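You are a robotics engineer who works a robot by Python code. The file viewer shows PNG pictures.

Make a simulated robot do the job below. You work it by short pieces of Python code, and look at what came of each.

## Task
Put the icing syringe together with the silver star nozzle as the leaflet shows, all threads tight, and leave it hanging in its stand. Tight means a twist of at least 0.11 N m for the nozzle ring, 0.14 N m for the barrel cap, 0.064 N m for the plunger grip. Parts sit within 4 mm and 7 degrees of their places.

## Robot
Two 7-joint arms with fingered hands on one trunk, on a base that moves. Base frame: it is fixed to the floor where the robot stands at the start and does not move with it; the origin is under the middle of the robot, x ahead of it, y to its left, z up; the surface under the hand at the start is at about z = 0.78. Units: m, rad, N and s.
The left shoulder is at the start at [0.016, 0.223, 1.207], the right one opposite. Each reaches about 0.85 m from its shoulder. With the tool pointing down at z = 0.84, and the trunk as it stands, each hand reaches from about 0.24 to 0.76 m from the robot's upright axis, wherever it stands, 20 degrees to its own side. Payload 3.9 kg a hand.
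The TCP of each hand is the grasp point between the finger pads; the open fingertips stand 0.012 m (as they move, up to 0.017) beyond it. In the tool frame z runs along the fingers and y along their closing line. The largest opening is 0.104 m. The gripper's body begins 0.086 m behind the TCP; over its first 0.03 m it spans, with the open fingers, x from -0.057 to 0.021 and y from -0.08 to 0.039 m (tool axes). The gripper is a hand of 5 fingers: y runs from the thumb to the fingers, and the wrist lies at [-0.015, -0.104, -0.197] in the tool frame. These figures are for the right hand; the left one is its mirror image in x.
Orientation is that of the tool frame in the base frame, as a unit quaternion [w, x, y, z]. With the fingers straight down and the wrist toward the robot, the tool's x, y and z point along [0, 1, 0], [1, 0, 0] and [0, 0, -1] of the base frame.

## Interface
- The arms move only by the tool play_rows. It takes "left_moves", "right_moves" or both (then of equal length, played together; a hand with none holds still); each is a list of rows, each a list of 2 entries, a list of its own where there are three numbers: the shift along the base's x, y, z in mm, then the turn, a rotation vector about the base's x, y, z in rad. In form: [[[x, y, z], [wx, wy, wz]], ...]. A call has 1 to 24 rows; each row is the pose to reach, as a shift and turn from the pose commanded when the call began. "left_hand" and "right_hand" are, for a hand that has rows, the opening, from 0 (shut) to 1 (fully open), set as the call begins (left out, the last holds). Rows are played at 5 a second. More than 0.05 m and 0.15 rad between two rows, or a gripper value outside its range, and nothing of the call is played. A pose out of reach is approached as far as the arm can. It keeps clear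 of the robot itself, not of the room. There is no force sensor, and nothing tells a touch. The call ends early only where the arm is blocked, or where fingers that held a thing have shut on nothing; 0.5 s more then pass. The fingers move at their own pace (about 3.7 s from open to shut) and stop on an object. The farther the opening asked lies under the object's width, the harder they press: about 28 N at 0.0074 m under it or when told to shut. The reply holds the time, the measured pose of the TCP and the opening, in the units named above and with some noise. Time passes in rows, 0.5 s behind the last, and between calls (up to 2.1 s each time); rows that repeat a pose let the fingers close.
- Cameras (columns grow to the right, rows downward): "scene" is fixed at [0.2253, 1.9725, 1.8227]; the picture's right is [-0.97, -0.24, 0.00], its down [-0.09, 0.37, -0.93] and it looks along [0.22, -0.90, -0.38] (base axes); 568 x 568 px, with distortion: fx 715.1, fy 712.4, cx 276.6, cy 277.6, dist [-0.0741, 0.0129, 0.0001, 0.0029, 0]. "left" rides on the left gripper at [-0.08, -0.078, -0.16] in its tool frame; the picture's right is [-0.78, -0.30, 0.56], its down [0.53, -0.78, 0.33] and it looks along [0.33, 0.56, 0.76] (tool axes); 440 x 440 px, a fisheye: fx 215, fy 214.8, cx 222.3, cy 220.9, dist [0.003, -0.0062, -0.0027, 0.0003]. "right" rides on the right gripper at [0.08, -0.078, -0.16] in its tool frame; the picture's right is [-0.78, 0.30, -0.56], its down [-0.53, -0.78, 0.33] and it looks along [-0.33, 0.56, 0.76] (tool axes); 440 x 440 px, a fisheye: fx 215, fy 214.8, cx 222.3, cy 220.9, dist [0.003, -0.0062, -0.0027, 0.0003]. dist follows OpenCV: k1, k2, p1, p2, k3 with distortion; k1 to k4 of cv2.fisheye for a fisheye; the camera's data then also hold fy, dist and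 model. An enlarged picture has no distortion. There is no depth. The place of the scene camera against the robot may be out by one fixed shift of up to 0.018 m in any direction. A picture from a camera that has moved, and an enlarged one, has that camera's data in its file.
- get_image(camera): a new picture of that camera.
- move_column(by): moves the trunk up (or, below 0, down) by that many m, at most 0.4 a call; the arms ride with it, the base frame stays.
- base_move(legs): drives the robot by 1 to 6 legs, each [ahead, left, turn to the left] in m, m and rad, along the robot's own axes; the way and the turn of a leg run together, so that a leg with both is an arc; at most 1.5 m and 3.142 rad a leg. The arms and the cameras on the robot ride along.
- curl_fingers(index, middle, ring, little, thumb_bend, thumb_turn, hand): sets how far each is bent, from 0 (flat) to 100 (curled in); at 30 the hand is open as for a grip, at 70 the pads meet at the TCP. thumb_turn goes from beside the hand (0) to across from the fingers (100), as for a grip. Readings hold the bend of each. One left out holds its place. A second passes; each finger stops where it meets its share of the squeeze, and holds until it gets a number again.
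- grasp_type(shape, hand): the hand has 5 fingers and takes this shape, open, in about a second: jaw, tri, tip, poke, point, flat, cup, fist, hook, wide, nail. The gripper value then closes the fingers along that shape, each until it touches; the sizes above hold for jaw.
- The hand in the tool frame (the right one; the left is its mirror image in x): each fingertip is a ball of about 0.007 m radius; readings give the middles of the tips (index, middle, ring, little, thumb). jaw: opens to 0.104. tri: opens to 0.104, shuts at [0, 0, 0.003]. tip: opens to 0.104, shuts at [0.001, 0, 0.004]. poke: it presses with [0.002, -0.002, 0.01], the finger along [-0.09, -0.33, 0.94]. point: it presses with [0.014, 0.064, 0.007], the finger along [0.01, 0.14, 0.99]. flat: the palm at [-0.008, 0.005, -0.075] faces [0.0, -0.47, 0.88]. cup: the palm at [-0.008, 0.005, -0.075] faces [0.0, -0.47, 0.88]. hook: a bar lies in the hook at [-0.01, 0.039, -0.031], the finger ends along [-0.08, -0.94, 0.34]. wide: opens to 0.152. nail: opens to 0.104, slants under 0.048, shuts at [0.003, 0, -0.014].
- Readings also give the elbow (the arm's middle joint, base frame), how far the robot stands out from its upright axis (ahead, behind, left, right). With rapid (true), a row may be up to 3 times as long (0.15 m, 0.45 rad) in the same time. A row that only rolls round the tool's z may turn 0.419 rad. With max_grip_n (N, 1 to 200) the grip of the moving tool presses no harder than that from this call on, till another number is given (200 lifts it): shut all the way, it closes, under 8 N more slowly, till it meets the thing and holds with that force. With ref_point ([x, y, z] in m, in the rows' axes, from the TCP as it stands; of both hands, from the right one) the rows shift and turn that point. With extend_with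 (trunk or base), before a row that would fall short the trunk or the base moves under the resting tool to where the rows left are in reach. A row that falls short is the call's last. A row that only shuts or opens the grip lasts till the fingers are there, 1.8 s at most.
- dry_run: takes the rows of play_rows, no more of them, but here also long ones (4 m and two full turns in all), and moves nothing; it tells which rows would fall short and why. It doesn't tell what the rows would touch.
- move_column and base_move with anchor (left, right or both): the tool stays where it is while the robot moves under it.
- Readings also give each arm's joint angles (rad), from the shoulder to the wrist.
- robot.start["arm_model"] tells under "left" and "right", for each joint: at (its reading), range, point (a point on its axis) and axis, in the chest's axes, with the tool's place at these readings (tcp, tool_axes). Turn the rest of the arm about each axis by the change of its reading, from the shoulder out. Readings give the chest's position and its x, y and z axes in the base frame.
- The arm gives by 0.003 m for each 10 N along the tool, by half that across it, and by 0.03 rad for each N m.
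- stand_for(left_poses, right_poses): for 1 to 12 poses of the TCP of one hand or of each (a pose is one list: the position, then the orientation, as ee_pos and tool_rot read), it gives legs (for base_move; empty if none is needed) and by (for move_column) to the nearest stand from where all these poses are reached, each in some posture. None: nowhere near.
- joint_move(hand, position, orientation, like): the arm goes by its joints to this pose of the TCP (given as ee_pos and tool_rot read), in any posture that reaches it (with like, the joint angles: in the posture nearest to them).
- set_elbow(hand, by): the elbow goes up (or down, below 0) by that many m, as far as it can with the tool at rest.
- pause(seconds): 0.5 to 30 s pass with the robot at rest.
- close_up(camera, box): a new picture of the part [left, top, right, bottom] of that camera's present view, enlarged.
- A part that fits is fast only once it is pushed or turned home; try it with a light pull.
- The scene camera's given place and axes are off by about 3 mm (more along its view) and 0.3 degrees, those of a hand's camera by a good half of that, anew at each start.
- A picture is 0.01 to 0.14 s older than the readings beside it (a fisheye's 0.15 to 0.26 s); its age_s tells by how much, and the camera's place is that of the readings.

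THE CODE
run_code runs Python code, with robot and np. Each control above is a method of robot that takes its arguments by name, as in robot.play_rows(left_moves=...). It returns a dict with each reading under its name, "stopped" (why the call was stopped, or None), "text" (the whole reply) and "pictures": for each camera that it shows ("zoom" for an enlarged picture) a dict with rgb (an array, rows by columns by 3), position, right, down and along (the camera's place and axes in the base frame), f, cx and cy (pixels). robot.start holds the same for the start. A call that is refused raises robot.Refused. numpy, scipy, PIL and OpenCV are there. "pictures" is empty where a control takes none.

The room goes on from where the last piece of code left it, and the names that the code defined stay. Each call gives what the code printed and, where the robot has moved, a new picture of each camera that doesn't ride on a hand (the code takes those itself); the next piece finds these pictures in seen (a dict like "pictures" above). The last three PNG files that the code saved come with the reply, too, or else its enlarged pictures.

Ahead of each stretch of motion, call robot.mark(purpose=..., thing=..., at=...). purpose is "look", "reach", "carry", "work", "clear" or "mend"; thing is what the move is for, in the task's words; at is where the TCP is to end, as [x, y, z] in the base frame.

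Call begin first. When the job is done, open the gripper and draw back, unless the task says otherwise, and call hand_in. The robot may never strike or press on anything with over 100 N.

Request:
begin()

```text
The code runs in /workdir/runs/start0.
t: 0.0
left_ee_pos: [0.5409, -0.0261, 1.1275]
left_tool_rot: [0.0, 0.707, 0.708, 0.001]
left_grip_width: 0.1036
left_shape: jaw
left_bend: [30.0, 30.0, 30.0, 30.0, 30.0, 97.0]
left_fingertips: [[-0.0062, 0.0582, 0.0036], [0.0114, 0.0588, 0.0045], [0.0273, 0.0598, -0.0006], [0.0437, 0.057, -0.019], [-0.0001, -0.0588, 0.0014]]
left_joint angles: [1.445, 0.082, -0.976, 1.477, 0.695, -1.854, 1.012]
left_elbow: [0.3408, 0.2344, 1.1714]
right_ee_pos: [0.4634, -0.3871, 1.0927]
right_tool_rot: [-0.001, 0.707, 0.707, 0.0]
right_grip_width: 0.1038
right_shape: jaw
right_bend: [30.0, 30.0, 30.0, 30.0, 30.0, 97.0]
right_fingertips: [[0.0057, 0.0581, 0.003], [-0.0109, 0.059, 0.0033], [-0.0275, 0.0581, 0.0002], [-0.0435, 0.0569, -0.0197], [0.0004, -0.058, 0.0014]]
right_joint angles: [0.766, 0.667, 0.113, 1.918, 0.724, -2.009, 0.141]
right_elbow: [0.2056, -0.4294, 1.0315]
trunk travel left (down, up): [-0.321, 0.07]
robot x, y, heading: [-0.0001, -0.0006, -0.005]
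stands out: [0.616, 0.354, 0.302, 0.499]
chest position: [-0.0219, -0.0024, 1.207]
chest axes: [[0.9998, 0.0, -0.021], [0.0, 1.0, 0.0017], [0.021, -0.0017, 0.9998]]
at 0 s; pictures: scene
```

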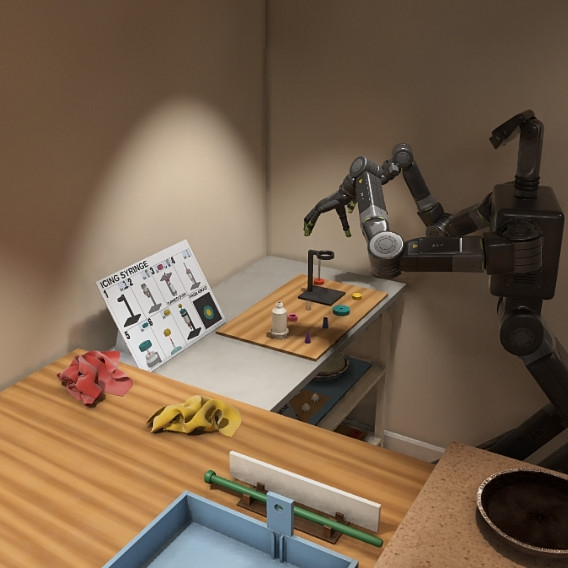

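```python
from PIL import Image
import json
def save(p,name,scale=1):
    im=Image.fromarray(p['rgb'].astype(np.uint8))
    if scale!=1: im=im.resize((int(im.width*scale),int(im.height*scale)),Image.LANCZOS)
    im.save(name)
r=robot.close_up(camera='scene',box=[90,235,230,375]); z=r['pictures']['zoom']; save(z,'leaf.png'); print(z['rgb'].shape, {k:v for k,v in z.items() if k!='rgb'})
r=robot.close_up(camera='scene',box=[255,240,375,360]); z2=r['pictures']['zoom']; save(z2,'parts.png')
print(robot.start.keys()); print(robot.start['arm_model'])
```

```text
(568, 568, 3) {'position': array([0.2253, 1.9725, 1.8227]), 'right': array([-0.9719, -0.2353,  0.    ]), 'down': array([-0.0893,  0.369 , -0.9251]), 'along': array([ 0.2177, -0.8992, -0.3797]), 'f': 2867.8, 'cx': 755.0, 'cy': 172.7, 'age_s': 0.039}
dict_keys(['stopped', 'text', 't', 'left_ee_pos', 'left_tool_rot', 'left_grip_width', 'left_shape', 'left_bend', 'left_fingertips', 'left_joint angles', 'left_elbow', 'right_ee_pos', 'right_tool_rot', 'right_grip_width', 'right_shape', 'right_bend', 'right_fingertips', 'right_joint angles', 'right_elbow', 'trunk travel left (down, up)', 'robot x, y, heading', 'stands out', 'chest position', 'chest axes', 'pictures', 'arm_model'])
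{'left': {'at': [1.44601, 0.08116, -0.97581, 1.47742, 0.69464, -1.85284, 1.01264], 'range': [[-1.15192, 2.96706], [-0.40143, 2.56563], [-2.56563, 2.56563], [0.03491, 2.51327], [-2.86234, 2.86234], [-2.00713, 2.00713], [-3.00197, 3.00197]], 'point': [[0.038, 0.1556, 0.0003], [0.038, 0.2251, 0.0002], [0.1352, 0.2331, -0.0118], [0.3648, 0.2351, -0.029], [0.4062, 0.1595, 0.0194], [0.4529, -0.0077, 0.1295], [0.487, -0.0078, 0.0863]], 'axis': [[0.0, -1.0, 0.0017], [0.1229, 0.0017, 0.9924], [-0.9892, -0.0809, 0.1226], [-0.0566, -0.56, -0.8266], [-0.2272, 0.8134, -0.5355], [-0.6659, -0.531, -0.5241], [-0.6193, 0.0017, 0.7851]], 'slides': [False, False, False, False, False, False, False], 'tcp': [0.5617, -0.0231, -0.0653], 'tool_axes': [[-0.0002, 1.0, -0.0023], [0.9998, 0.0003, 0.0221], [0.0221, -0.0023, -0.9998]]}, 'right': {'at': [0.7655, 0.66672, 0.11257, 1.91829, 0.72396, -2.00922, 0.14102], 'range': [[-1.15192, 2.96706], [-0.40143, 2.56563], [-2.56563, 2.56563], [0.03491, 2.51327], [-2.86234, 2.86234], [-2.00713, 2.00713], [-3.00197, 3.00197]], 'point': [[0.038, -0.1515, 0.0009], [0.038, -0.221, 0.001], [0.0916, -0.2819, -0.0545], [0.23, -0.4257, -0.1692], [0.2876, -0.4254, -0.0888], [0.3783, -0.3989, 0.0937], [0.4124, -0.399, 0.0505]], 'axis': [[0.0, -1.0, 0.0017], [-0.7199, -0.0012, -0.6941], [0.5454, -0.6194, -0.5646], [-0.5075, -0.7802, 0.3657], [0.4414, 0.1291, 0.888], [0.1101, -0.9899, 0.0893], [0.6189, -0.002, -0.7855]], 'slides': [False, False, False, False, False, False, False], 'tcp': [0.487, -0.3843, -0.1012], 'tool_axes': [[0.0003, 1.0, -0.0023], [0.9998, -0.0002, 0.0216], [0.0216, -0.0023, -0.9998]]}}
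at 0 s; pictures: leaf.png, parts.png
```

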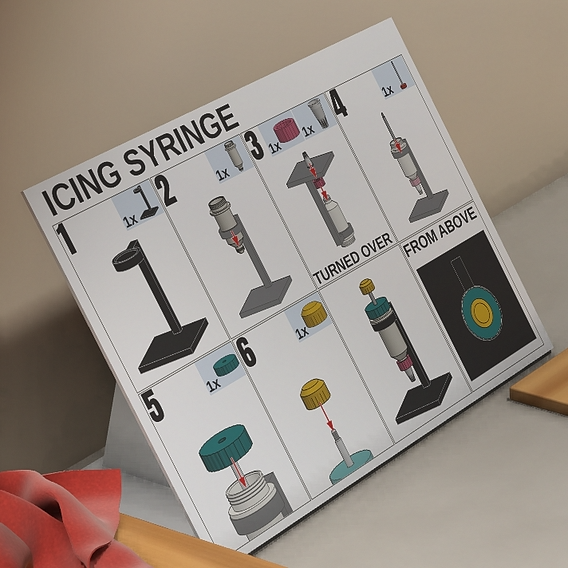

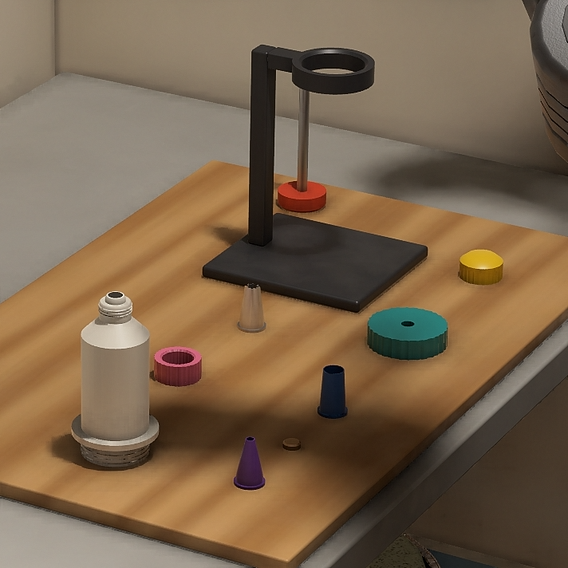

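```python
def cu(box,name,cam='scene'):
    r=robot.close_up(camera=cam,box=box); z=r['pictures']['zoom']; save(z,name); return z
za=cu([140,255,190,305],'a.png')
zb=cu([165,245,215,295],'b.png')
zc=cu([165,295,215,345],'c.png')
```

```text
at 0 s; pictures: a.png, b.png, c.png
```

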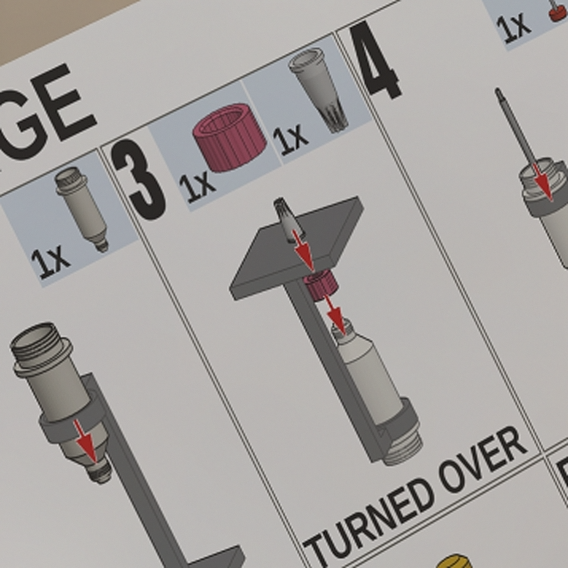

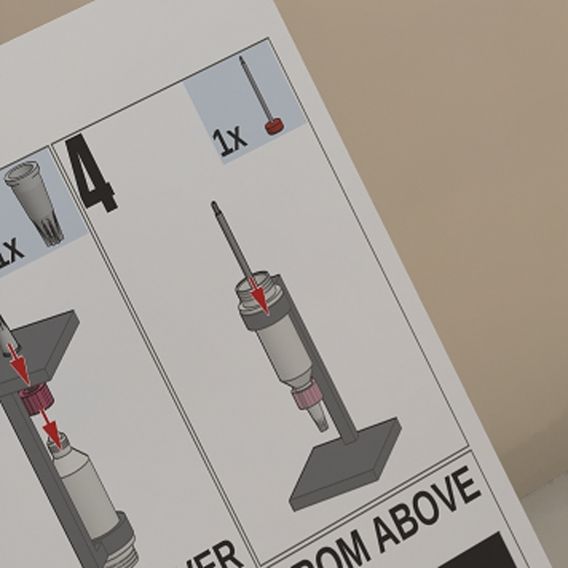

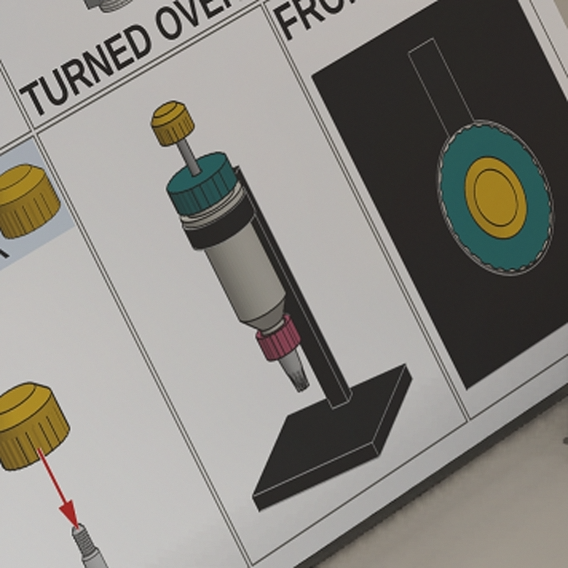

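```python
L0=robot.get_image(camera='left')['pictures']['left']; save(L0,'l.png',2)
R0=robot.get_image(camera='right')['pictures']['right']; save(R0,'r.png',2)
print({k:v for k,v in L0.items() if k!='rgb'})
print({k:v for k,v in R0.items() if k!='rgb'})
zd=cu([125,305,190,370],'c.png')
```

```text
{'position': array([ 0.4625, -0.1085,  1.2879]), 'right': array([-0.2969, -0.7753, -0.5575]), 'down': array([-0.7764,  0.5358, -0.3317]), 'along': array([ 0.5559,  0.3344, -0.7611]), 'f': 215.0, 'cx': 222.3, 'cy': 220.9, 'fy': 214.8, 'dist': array([ 0.003 , -0.0062, -0.0027,  0.0003]), 'model': 'fisheye', 'age_s': 0.189}
{'position': array([ 0.3854, -0.307 ,  1.2536]), 'right': array([ 0.2972, -0.7769,  0.5551]), 'down': array([-0.7771, -0.5347, -0.3322]), 'along': array([ 0.5548, -0.3327, -0.7626]), 'f': 215.0, 'cx': 222.3, 'cy': 220.9, 'fy': 214.8, 'dist': array([ 0.003 , -0.0062, -0.0027,  0.0003]), 'model': 'fisheye', 'age_s': 0.224}
at 0 s; pictures: l.png, r.png, c.png
```

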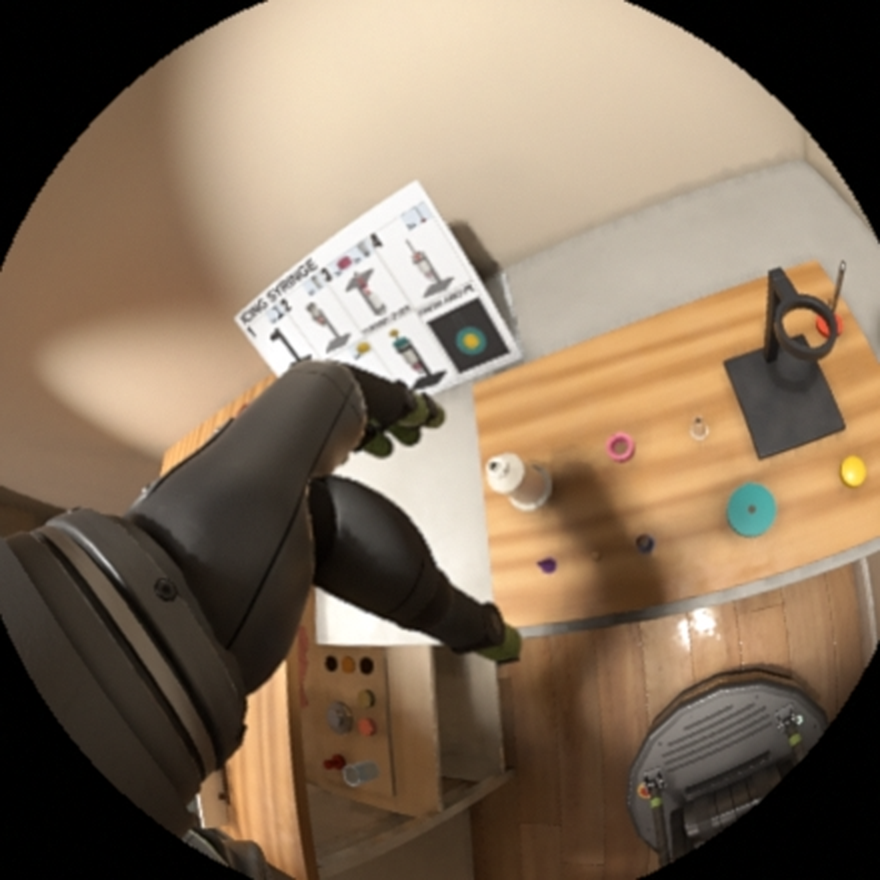

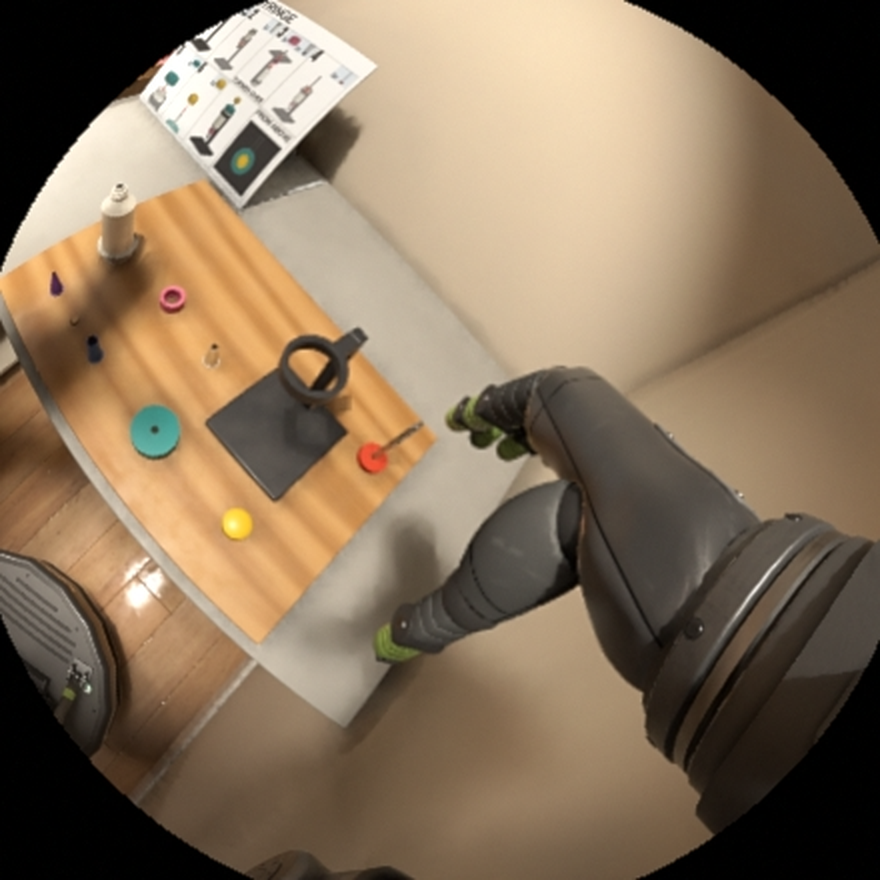

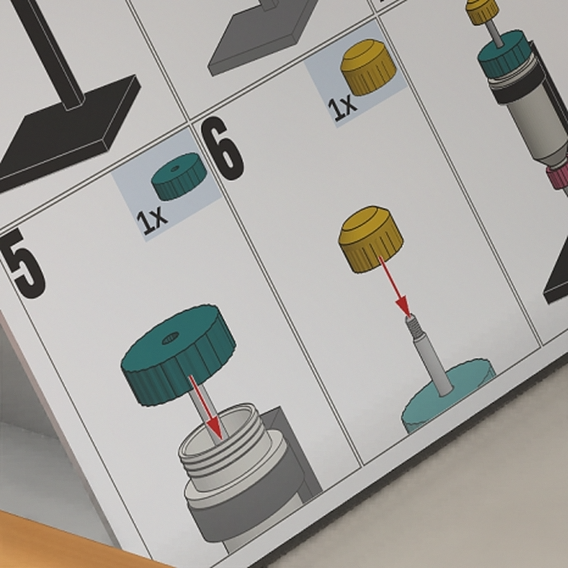

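```python
import cv2
from scipy.spatial.transform import Rotation as Rot
np.set_printoptions(precision=4,suppress=True,linewidth=160)
def ray(p,u,v):
    fy=p.get('fy',p['f'])
    x=(u-p['cx'])/p['f']; y=(v-p['cy'])/fy
    if p.get('model')=='fisheye':
        K=np.array([[p['f'],0,p['cx']],[0,fy,p['cy']],[0,0,1]])
        x,y=cv2.fisheye.undistortPoints(np.array([[[u,v]]],float),K,np.array(p['dist'],float))[0,0]
    elif 'dist' in p and p['dist'] is not None:
        K=np.array([[p['f'],0,p['cx']],[0,fy,p['cy']],[0,0,1]])
        x,y=cv2.undistortPoints(np.array([[[u,v]]],float),K,np.array(p['dist'],float))[0,0]
    d=x*np.array(p['right'])+y*np.array(p['down'])+np.array(p['along'])
    return np.array(p['position']),d/np.linalg.norm(d)
def proj(p,P):
    P=np.atleast_2d(P)-np.array(p['position'])
    c=np.stack([P@p['right'],P@p['down'],P@p['along']],1)
    fy=p.get('fy',p['f'])
    K=np.array([[p['f'],0,p['cx']],[0,fy,p['cy']],[0,0,1]])
    if p.get('model')=='fisheye':
        return cv2.fisheye.projectPoints(c[None],np.zeros(3),np.zeros(3),K,np.array(p['dist'],float))[0][0]
    d=np.array(p['dist'],float) if p.get('dist') is not None else np.zeros(5)
    return cv2.projectPoints(c,np.zeros(3),np.zeros(3),K,d)[0][:,0]
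def tri(*obs):
    A=np.zeros((3,3));b=np.zeros(3);rs=[]
    for p,u,v in obs:
        o,d=ray(p,u,v);M=np.eye(3)-np.outer(d,d);A+=M;b+=M@o;rs.append((o,M))
    X=np.linalg.solve(A,b)
    return X,[round(float(np.linalg.norm(M@(X-o)))*1000,2) for o,M in rs]
def onz(p,u,v,z):
    o,d=ray(p,u,v);return o+d*(z-o[2])/d[2]
def meta(z): return {k:v for k,v in z.items() if k!='rgb'}
La=cu([230,195,330,295],'a.png','left'); print(meta(La))
Ra=cu([20,85,120,185],'b.png','right'); print(meta(Ra))
Sa=cu([262,290,322,350],'c.png'); print(meta(Sa))
```

```text
{'position': array([ 0.4625, -0.1085,  1.2879]), 'right': array([-0.2969, -0.7753, -0.5575]), 'down': array([-0.7764,  0.5358, -0.3317]), 'along': array([ 0.5559,  0.3344, -0.7611]), 'f': 818.8, 'cx': -29.6, 'cy': 112.3, 'age_s': 0.189}
{'position': array([ 0.3854, -0.307 ,  1.2536]), 'right': array([ 0.2972, -0.7769,  0.5551]), 'down': array([-0.7771, -0.5347, -0.3322]), 'along': array([ 0.5548, -0.3327, -0.7626]), 'f': 224.3, 'cx': 480.8, 'cy': 480.8, 'age_s': 0.224}
{'position': array([0.2253, 1.9725, 1.8227]), 'right': array([-0.9719, -0.2353,  0.    ]), 'down': array([-0.0893,  0.369 , -0.9251]), 'along': array([ 0.2177, -0.8992, -0.3797]), 'f': 6736.1, 'cx': 139.3, 'cy': -117.5, 'age_s': 0.039}
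at 0 s; pictures: a.png, b.png, c.png
```

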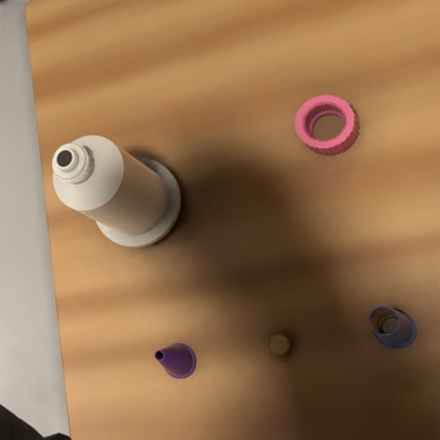

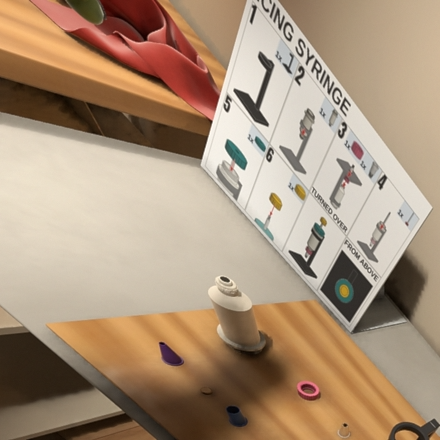

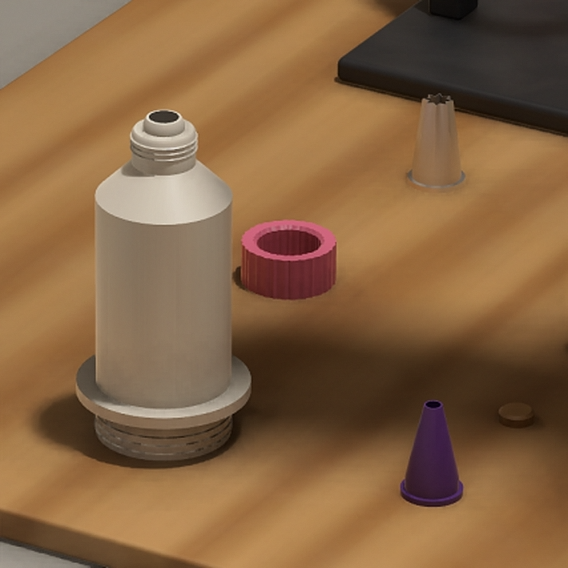

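```python
def cuP(cam,P,half,name,base=None,scale=2):
    base=base if base is not None else robot.get_image(camera=cam)['pictures'][cam]
    u,v=proj(base,np.array(P,float))[0]
    W=base['rgb'].shape[1]
    u=min(max(u,half),W-half); v=min(max(v,half),W-half)
    box=[int(round(u-half)),int(round(v-half)),int(round(u+half)),int(round(v+half))]
    z=robot.close_up(camera=cam,box=box)['pictures']['zoom']
    if name: save(z,name,scale)
    return z
def cu2(box,name,cam):
    z=robot.close_up(camera=cam,box=box)['pictures']['zoom']; save(z,name,2); return z
Lring=cu2([295,208,325,238],'a.png','left')
Rring=cu2([72,134,102,164],'b.png','right')
Sring=cu2([272,297,302,327],'c.png','scene')
print(meta(Lring),meta(Rring),meta(Sring))
```

```text
{'position': array([ 0.4625, -0.1085,  1.2879]), 'right': array([-0.2969, -0.7753, -0.5575]), 'down': array([-0.7764,  0.5358, -0.3317]), 'along': array([ 0.5559,  0.3344, -0.7611]), 'f': 1641.4, 'cx': -494.2, 'cy': 202.3, 'age_s': 0.189} {'position': array([ 0.3854, -0.307 ,  1.2536]), 'right': array([ 0.2972, -0.7769,  0.5551]), 'down': array([-0.7771, -0.5347, -0.3322]), 'along': array([ 0.5548, -0.3327, -0.7626]), 'f': 1641.4, 'cx': 1492.3, 'cy': 900.3, 'age_s': 0.224} {'position': array([0.2253, 1.9725, 1.8227]), 'right': array([-0.9719, -0.2353,  0.    ]), 'down': array([-0.0893,  0.369 , -0.9251]), 'along': array([ 0.2177, -0.8992, -0.3797]), 'f': 10762.6, 'cx': 127.5, 'cy': -236.2, 'age_s': 0.039}
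at 0 s; pictures: a.png, b.png, c.png
```

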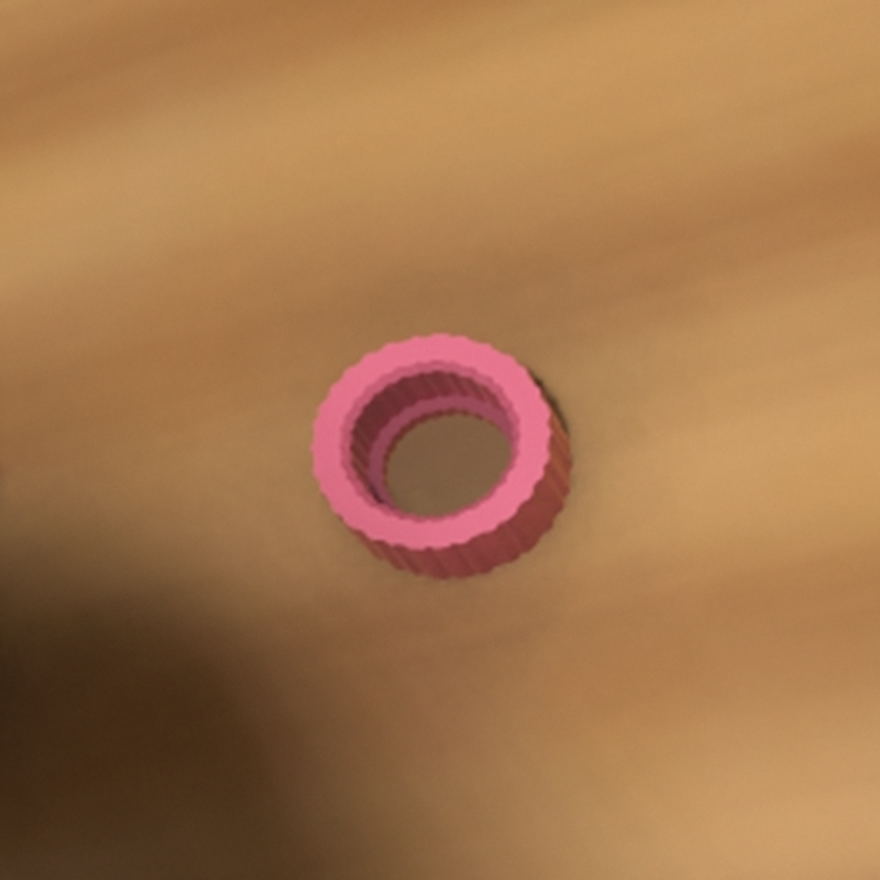

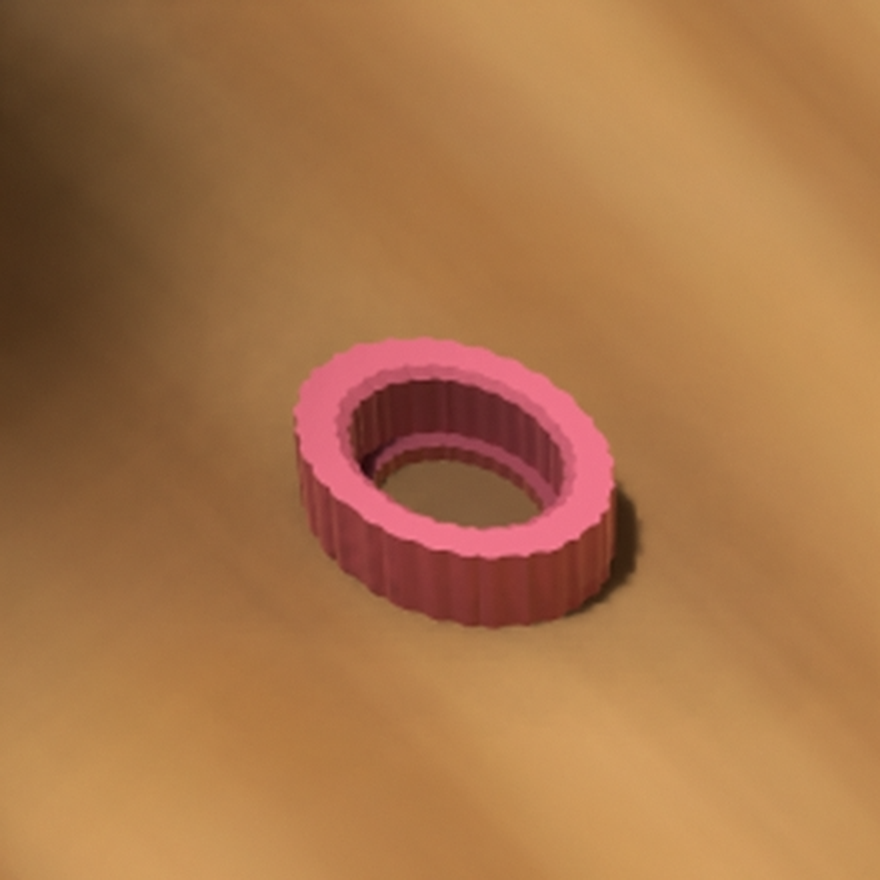

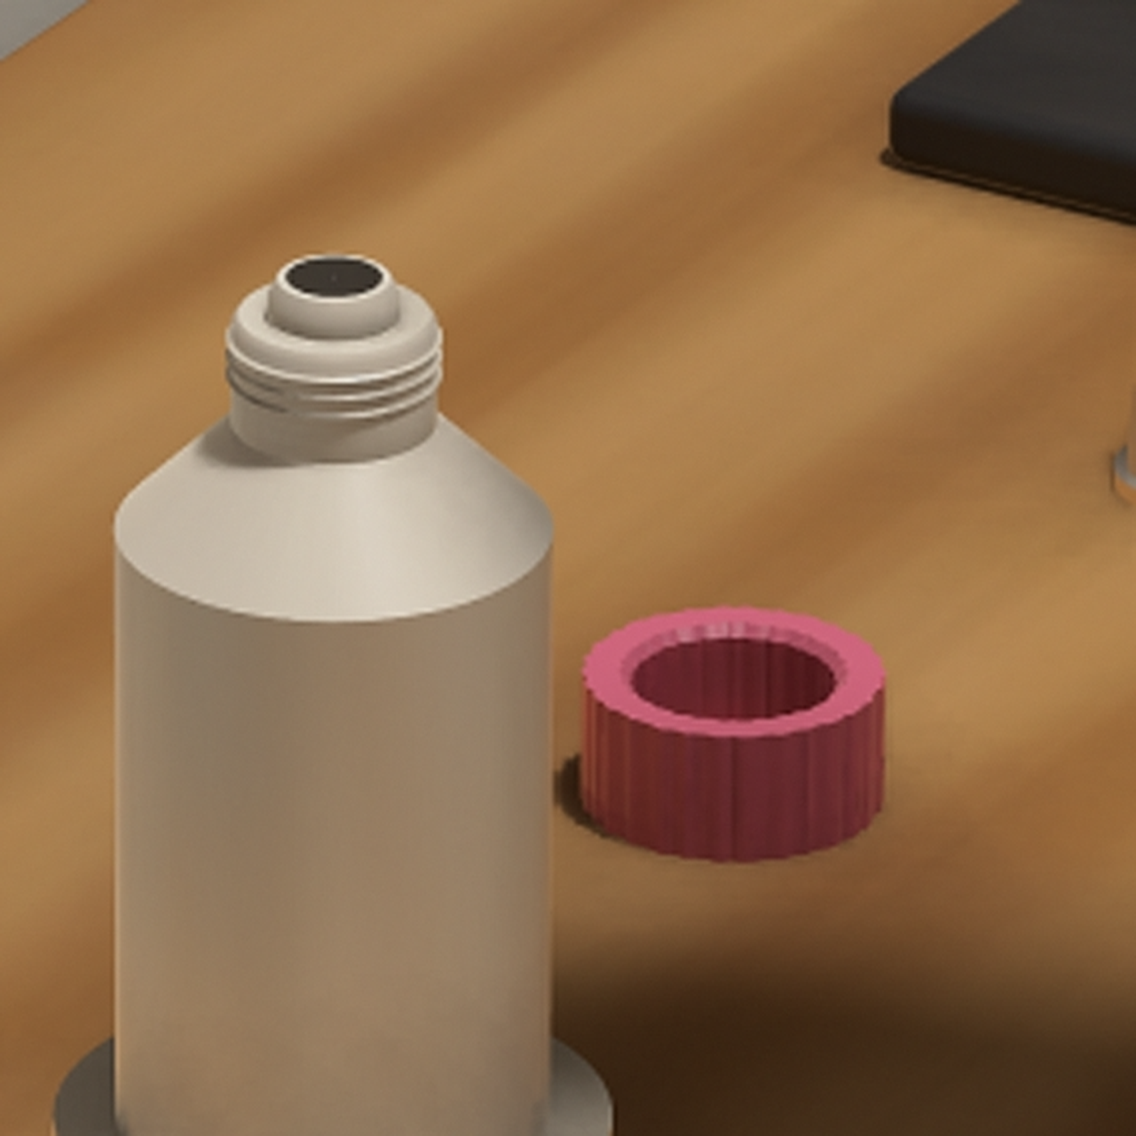

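```python
def mont(zs,name,scale=1):
    ims=[Image.fromarray(z['rgb'] if isinstance(z,dict) else z) for z in zs]
    ims=[i.resize((int(i.width*scale),int(i.height*scale)),Image.LANCZOS) for i in ims]
    W=sum(i.width for i in ims);H=max(i.height for i in ims)
    m=Image.new('RGB',(W,H));x=0
    for i in ims: m.paste(i,(x,0));x+=i.width
    m.save(name)
h=lambda p,u,v:(p,(u+.5)/2-.5,(v+.5)/2-.5)
print(tri(h(Lring,432,441),h(Rring,455,447)), tri(h(Lring,432,441),h(Rring,455,447),h(Sring,734,672)))
S0=robot.start['pictures']['scene']
Lbar=cu2([238,220,280,262],'a.png','left')
Rbar=cu2([40,88,82,134],'b.png','right')
Sbar=cu2([258,298,302,342],'c.png','scene')
print(meta(Lbar),meta(Rbar),meta(Sbar))
```

```text
(array([ 0.6566, -0.1053,  0.8158]), [2.48, 2.48]) (array([ 0.6646, -0.1039,  0.812 ]), [4.22, 7.44, 10.65])
{'position': array([ 0.4625, -0.1085,  1.2879]), 'right': array([-0.2969, -0.7753, -0.5575]), 'down': array([-0.7764,  0.5358, -0.3317]), 'along': array([ 0.5559,  0.3344, -0.7611]), 'f': 1641.4, 'cx': -68.7, 'cy': 60.3, 'age_s': 0.189} {'position': array([ 0.3854, -0.307 ,  1.2536]), 'right': array([ 0.2972, -0.7769,  0.5551]), 'down': array([-0.7771, -0.5347, -0.3322]), 'along': array([ 0.5548, -0.3327, -0.7626]), 'f': 718.6, 'cx': 1030.0, 'cy': 778.7, 'age_s': 0.224} {'position': array([0.2253, 1.9725, 1.8227]), 'right': array([-0.9719, -0.2353,  0.    ]), 'down': array([-0.0893,  0.369 , -0.9251]), 'along': array([ 0.2177, -0.8992, -0.3797]), 'f': 9175.0, 'cx': 240.9, 'cy': -262.3, 'age_s': 0.039}
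at 0 s; pictures: a.png, b.png, c.png
```

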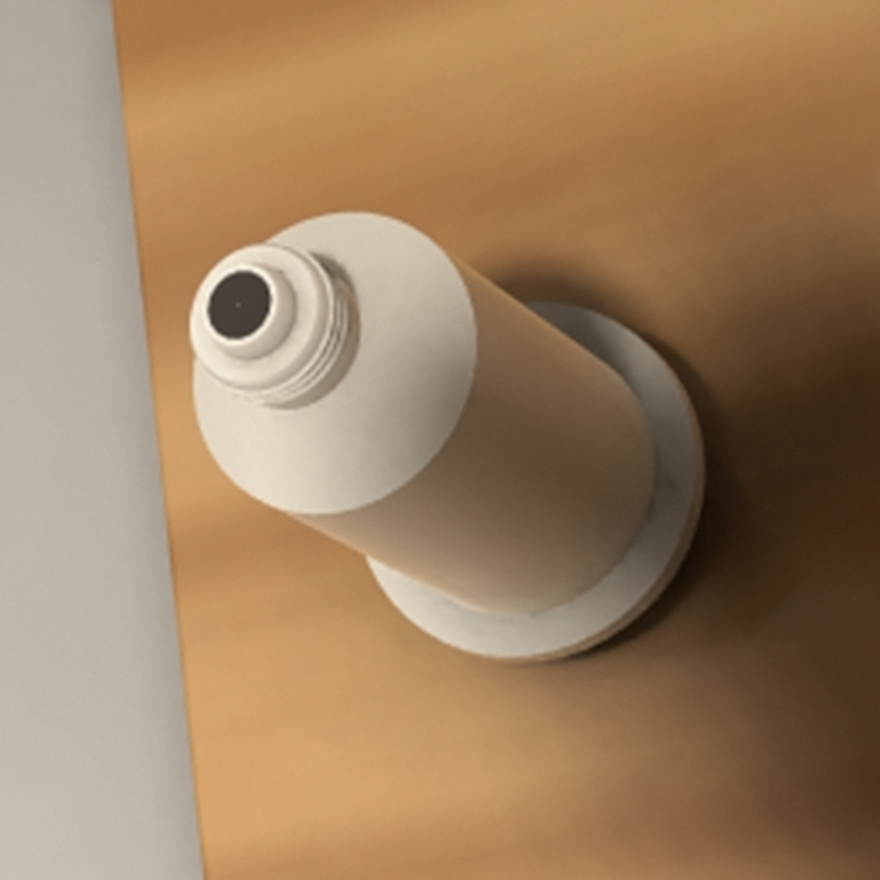

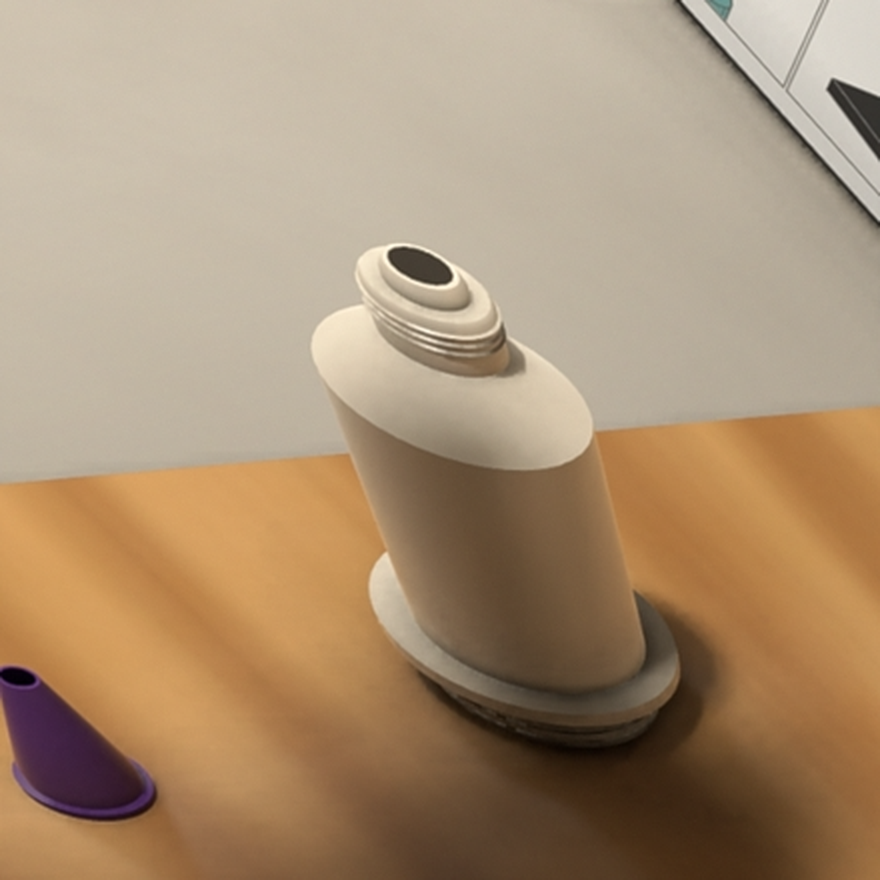

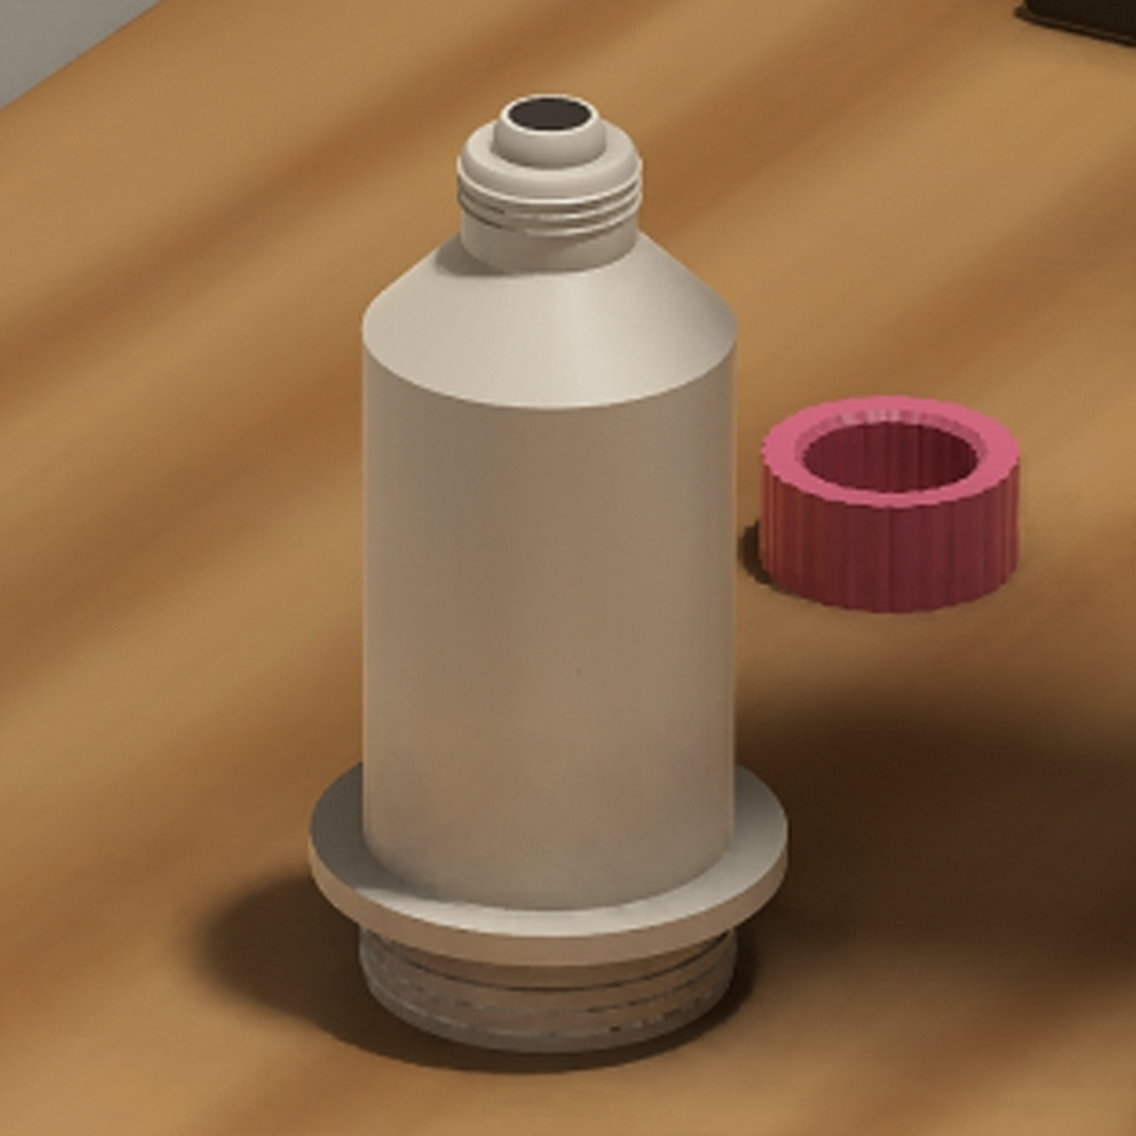

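```python
Lnoz=cu2([335,199,365,229],'a.png','left')
Rnoz=cu2([91,163,121,193],'b.png','right')
Snoz=cu2([293,290,323,320],'c.png','scene')
```

```text
at 0 s; pictures: a.png, b.png, c.png
```

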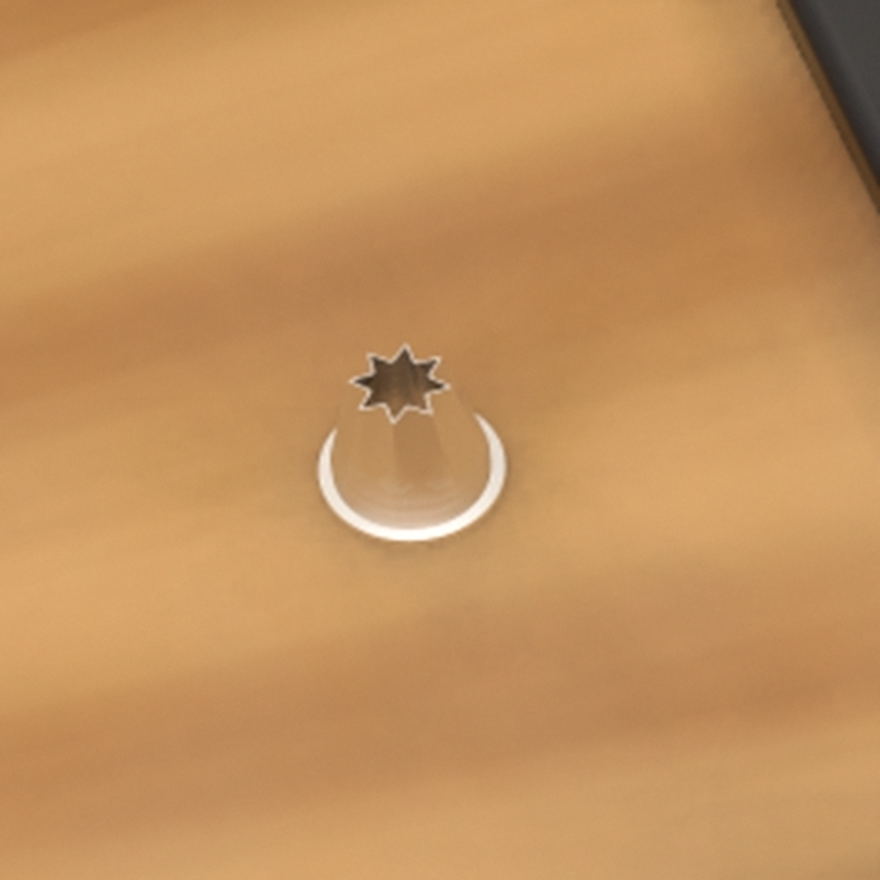

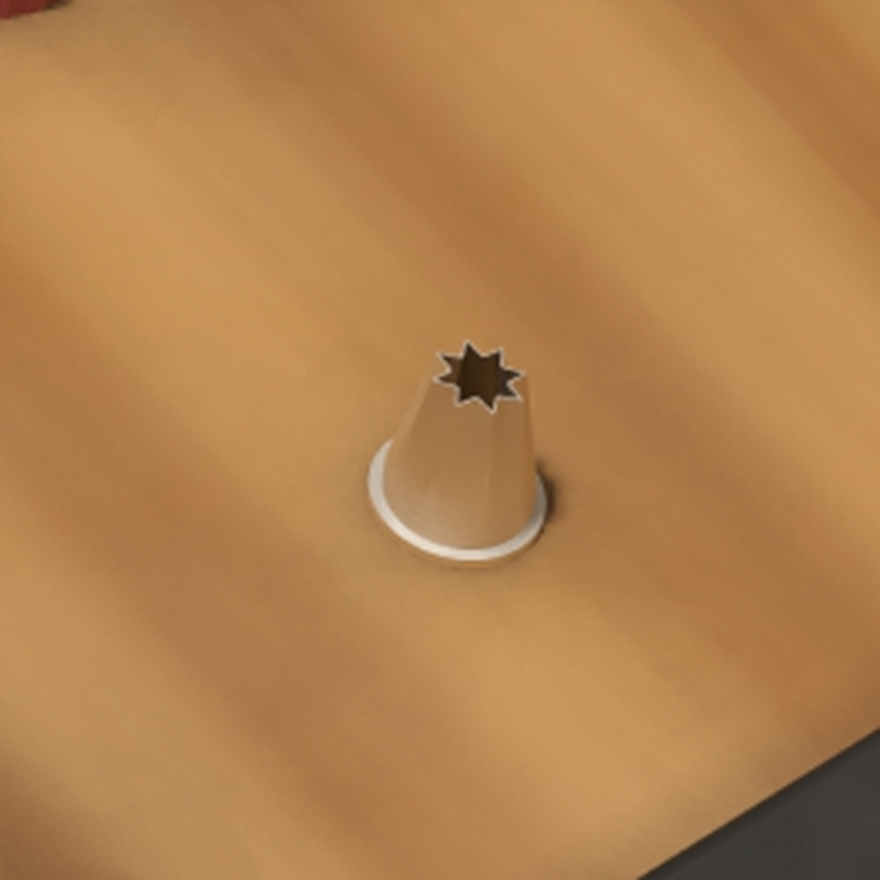

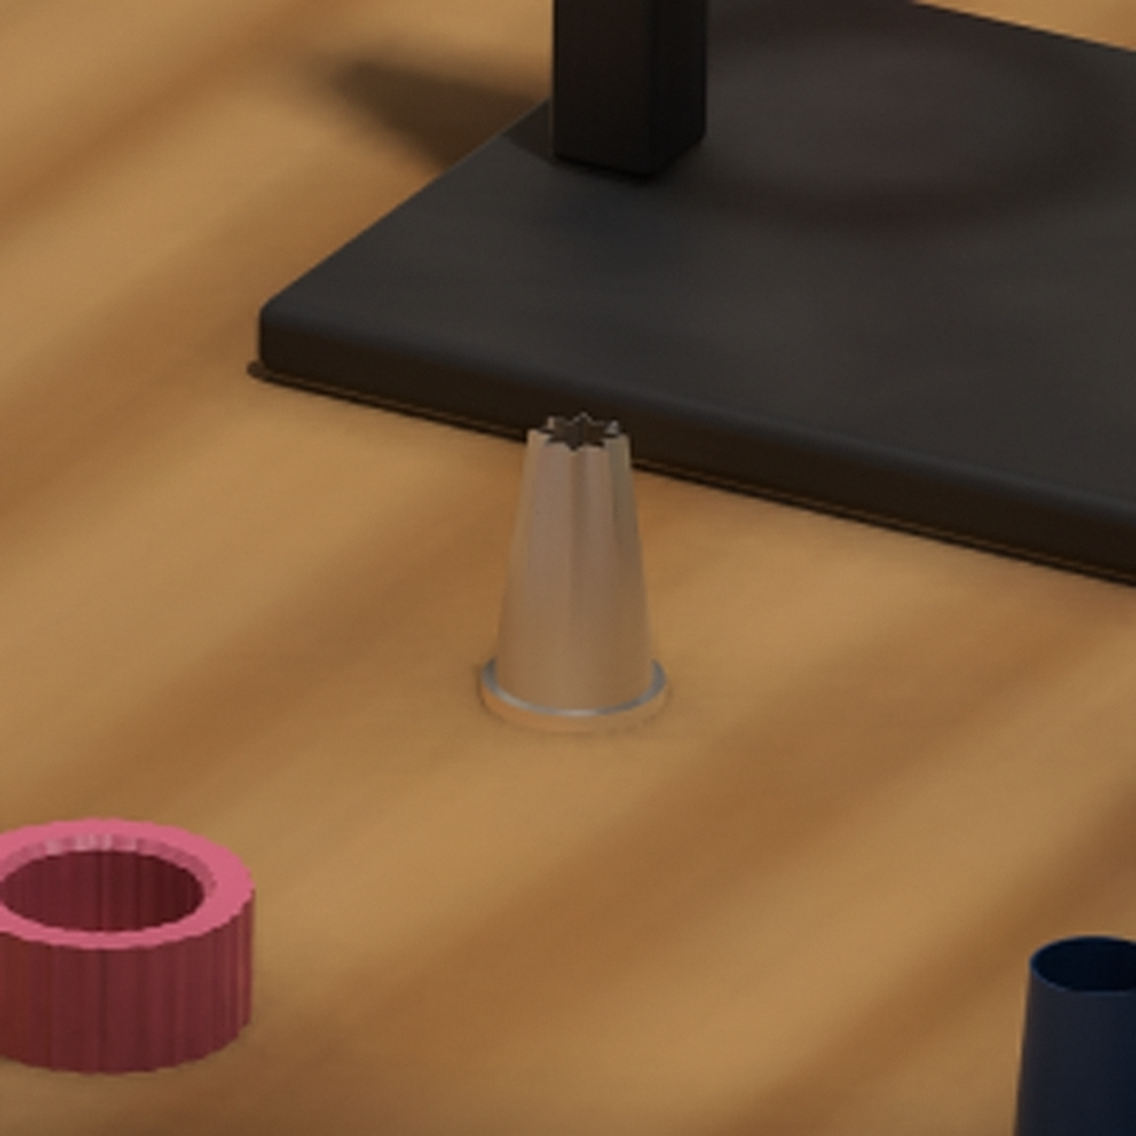

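```python
Lst=cu2([375,126,433,184],'a.png','left')
Rst=cu2([134,158,218,242],'b.png','right')
Sst=cu2([298,245,343,290],'c.png','scene')
```

```text
at 0 s; pictures: a.png, b.png, c.png
```

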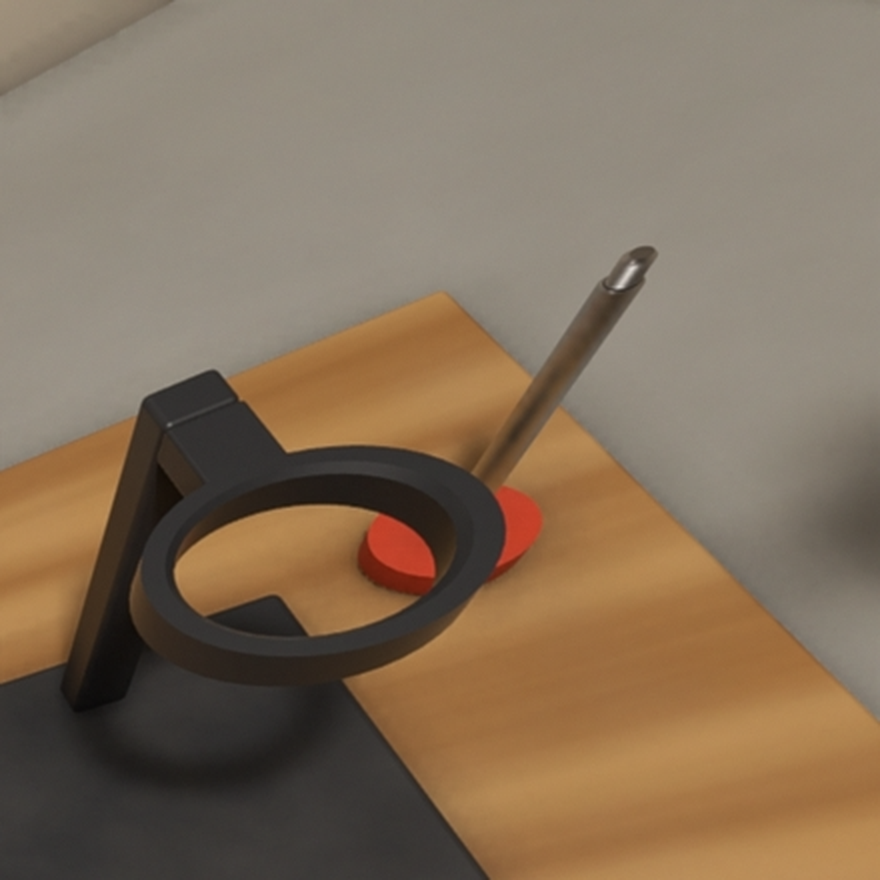

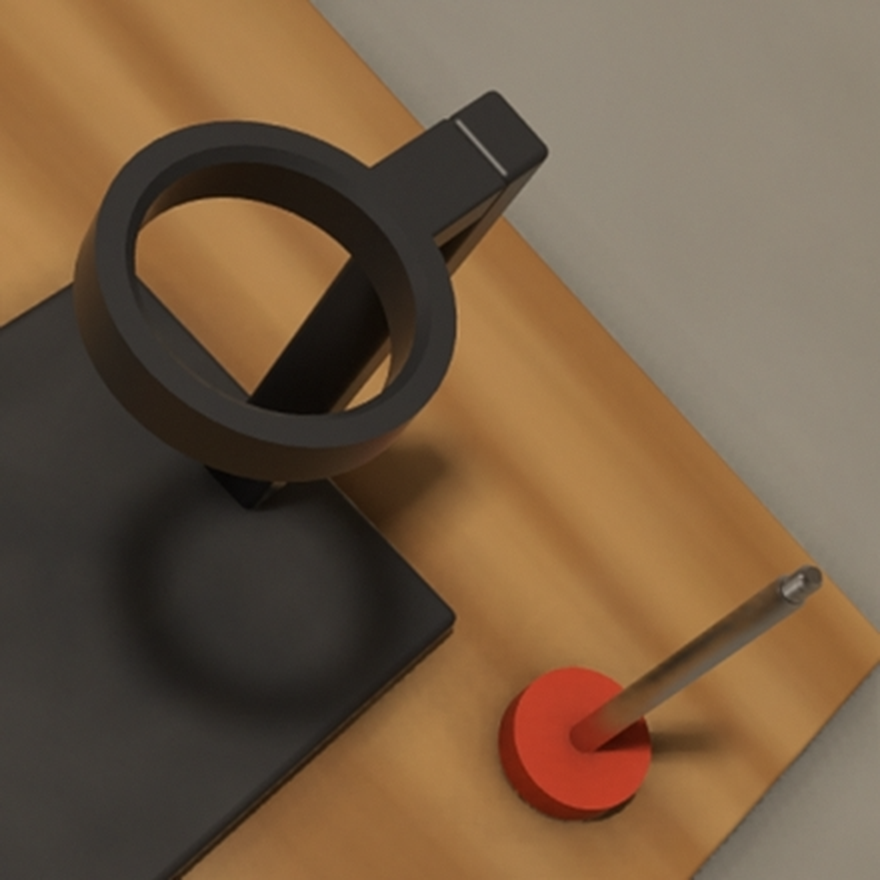

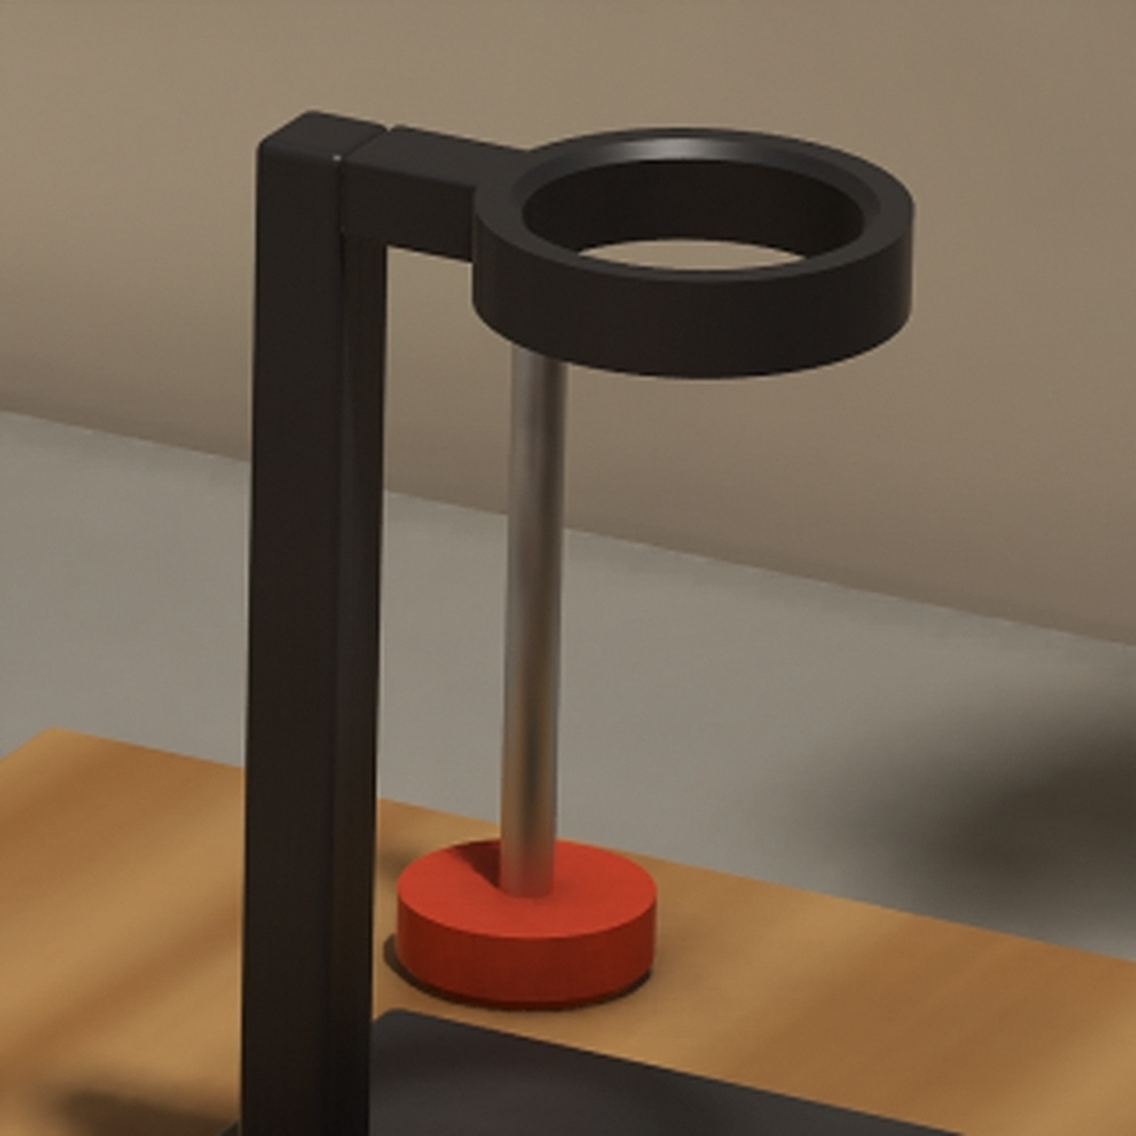

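```python
Lcap=cu2([360,210,436,286],'a.png','left')
Rcap=cu2([58,198,134,274],'b.png','right')
Scap=cu2([328,285,366,323],'c.png','scene')
```

```text
at 0 s; pictures: a.png, b.png, c.png
```

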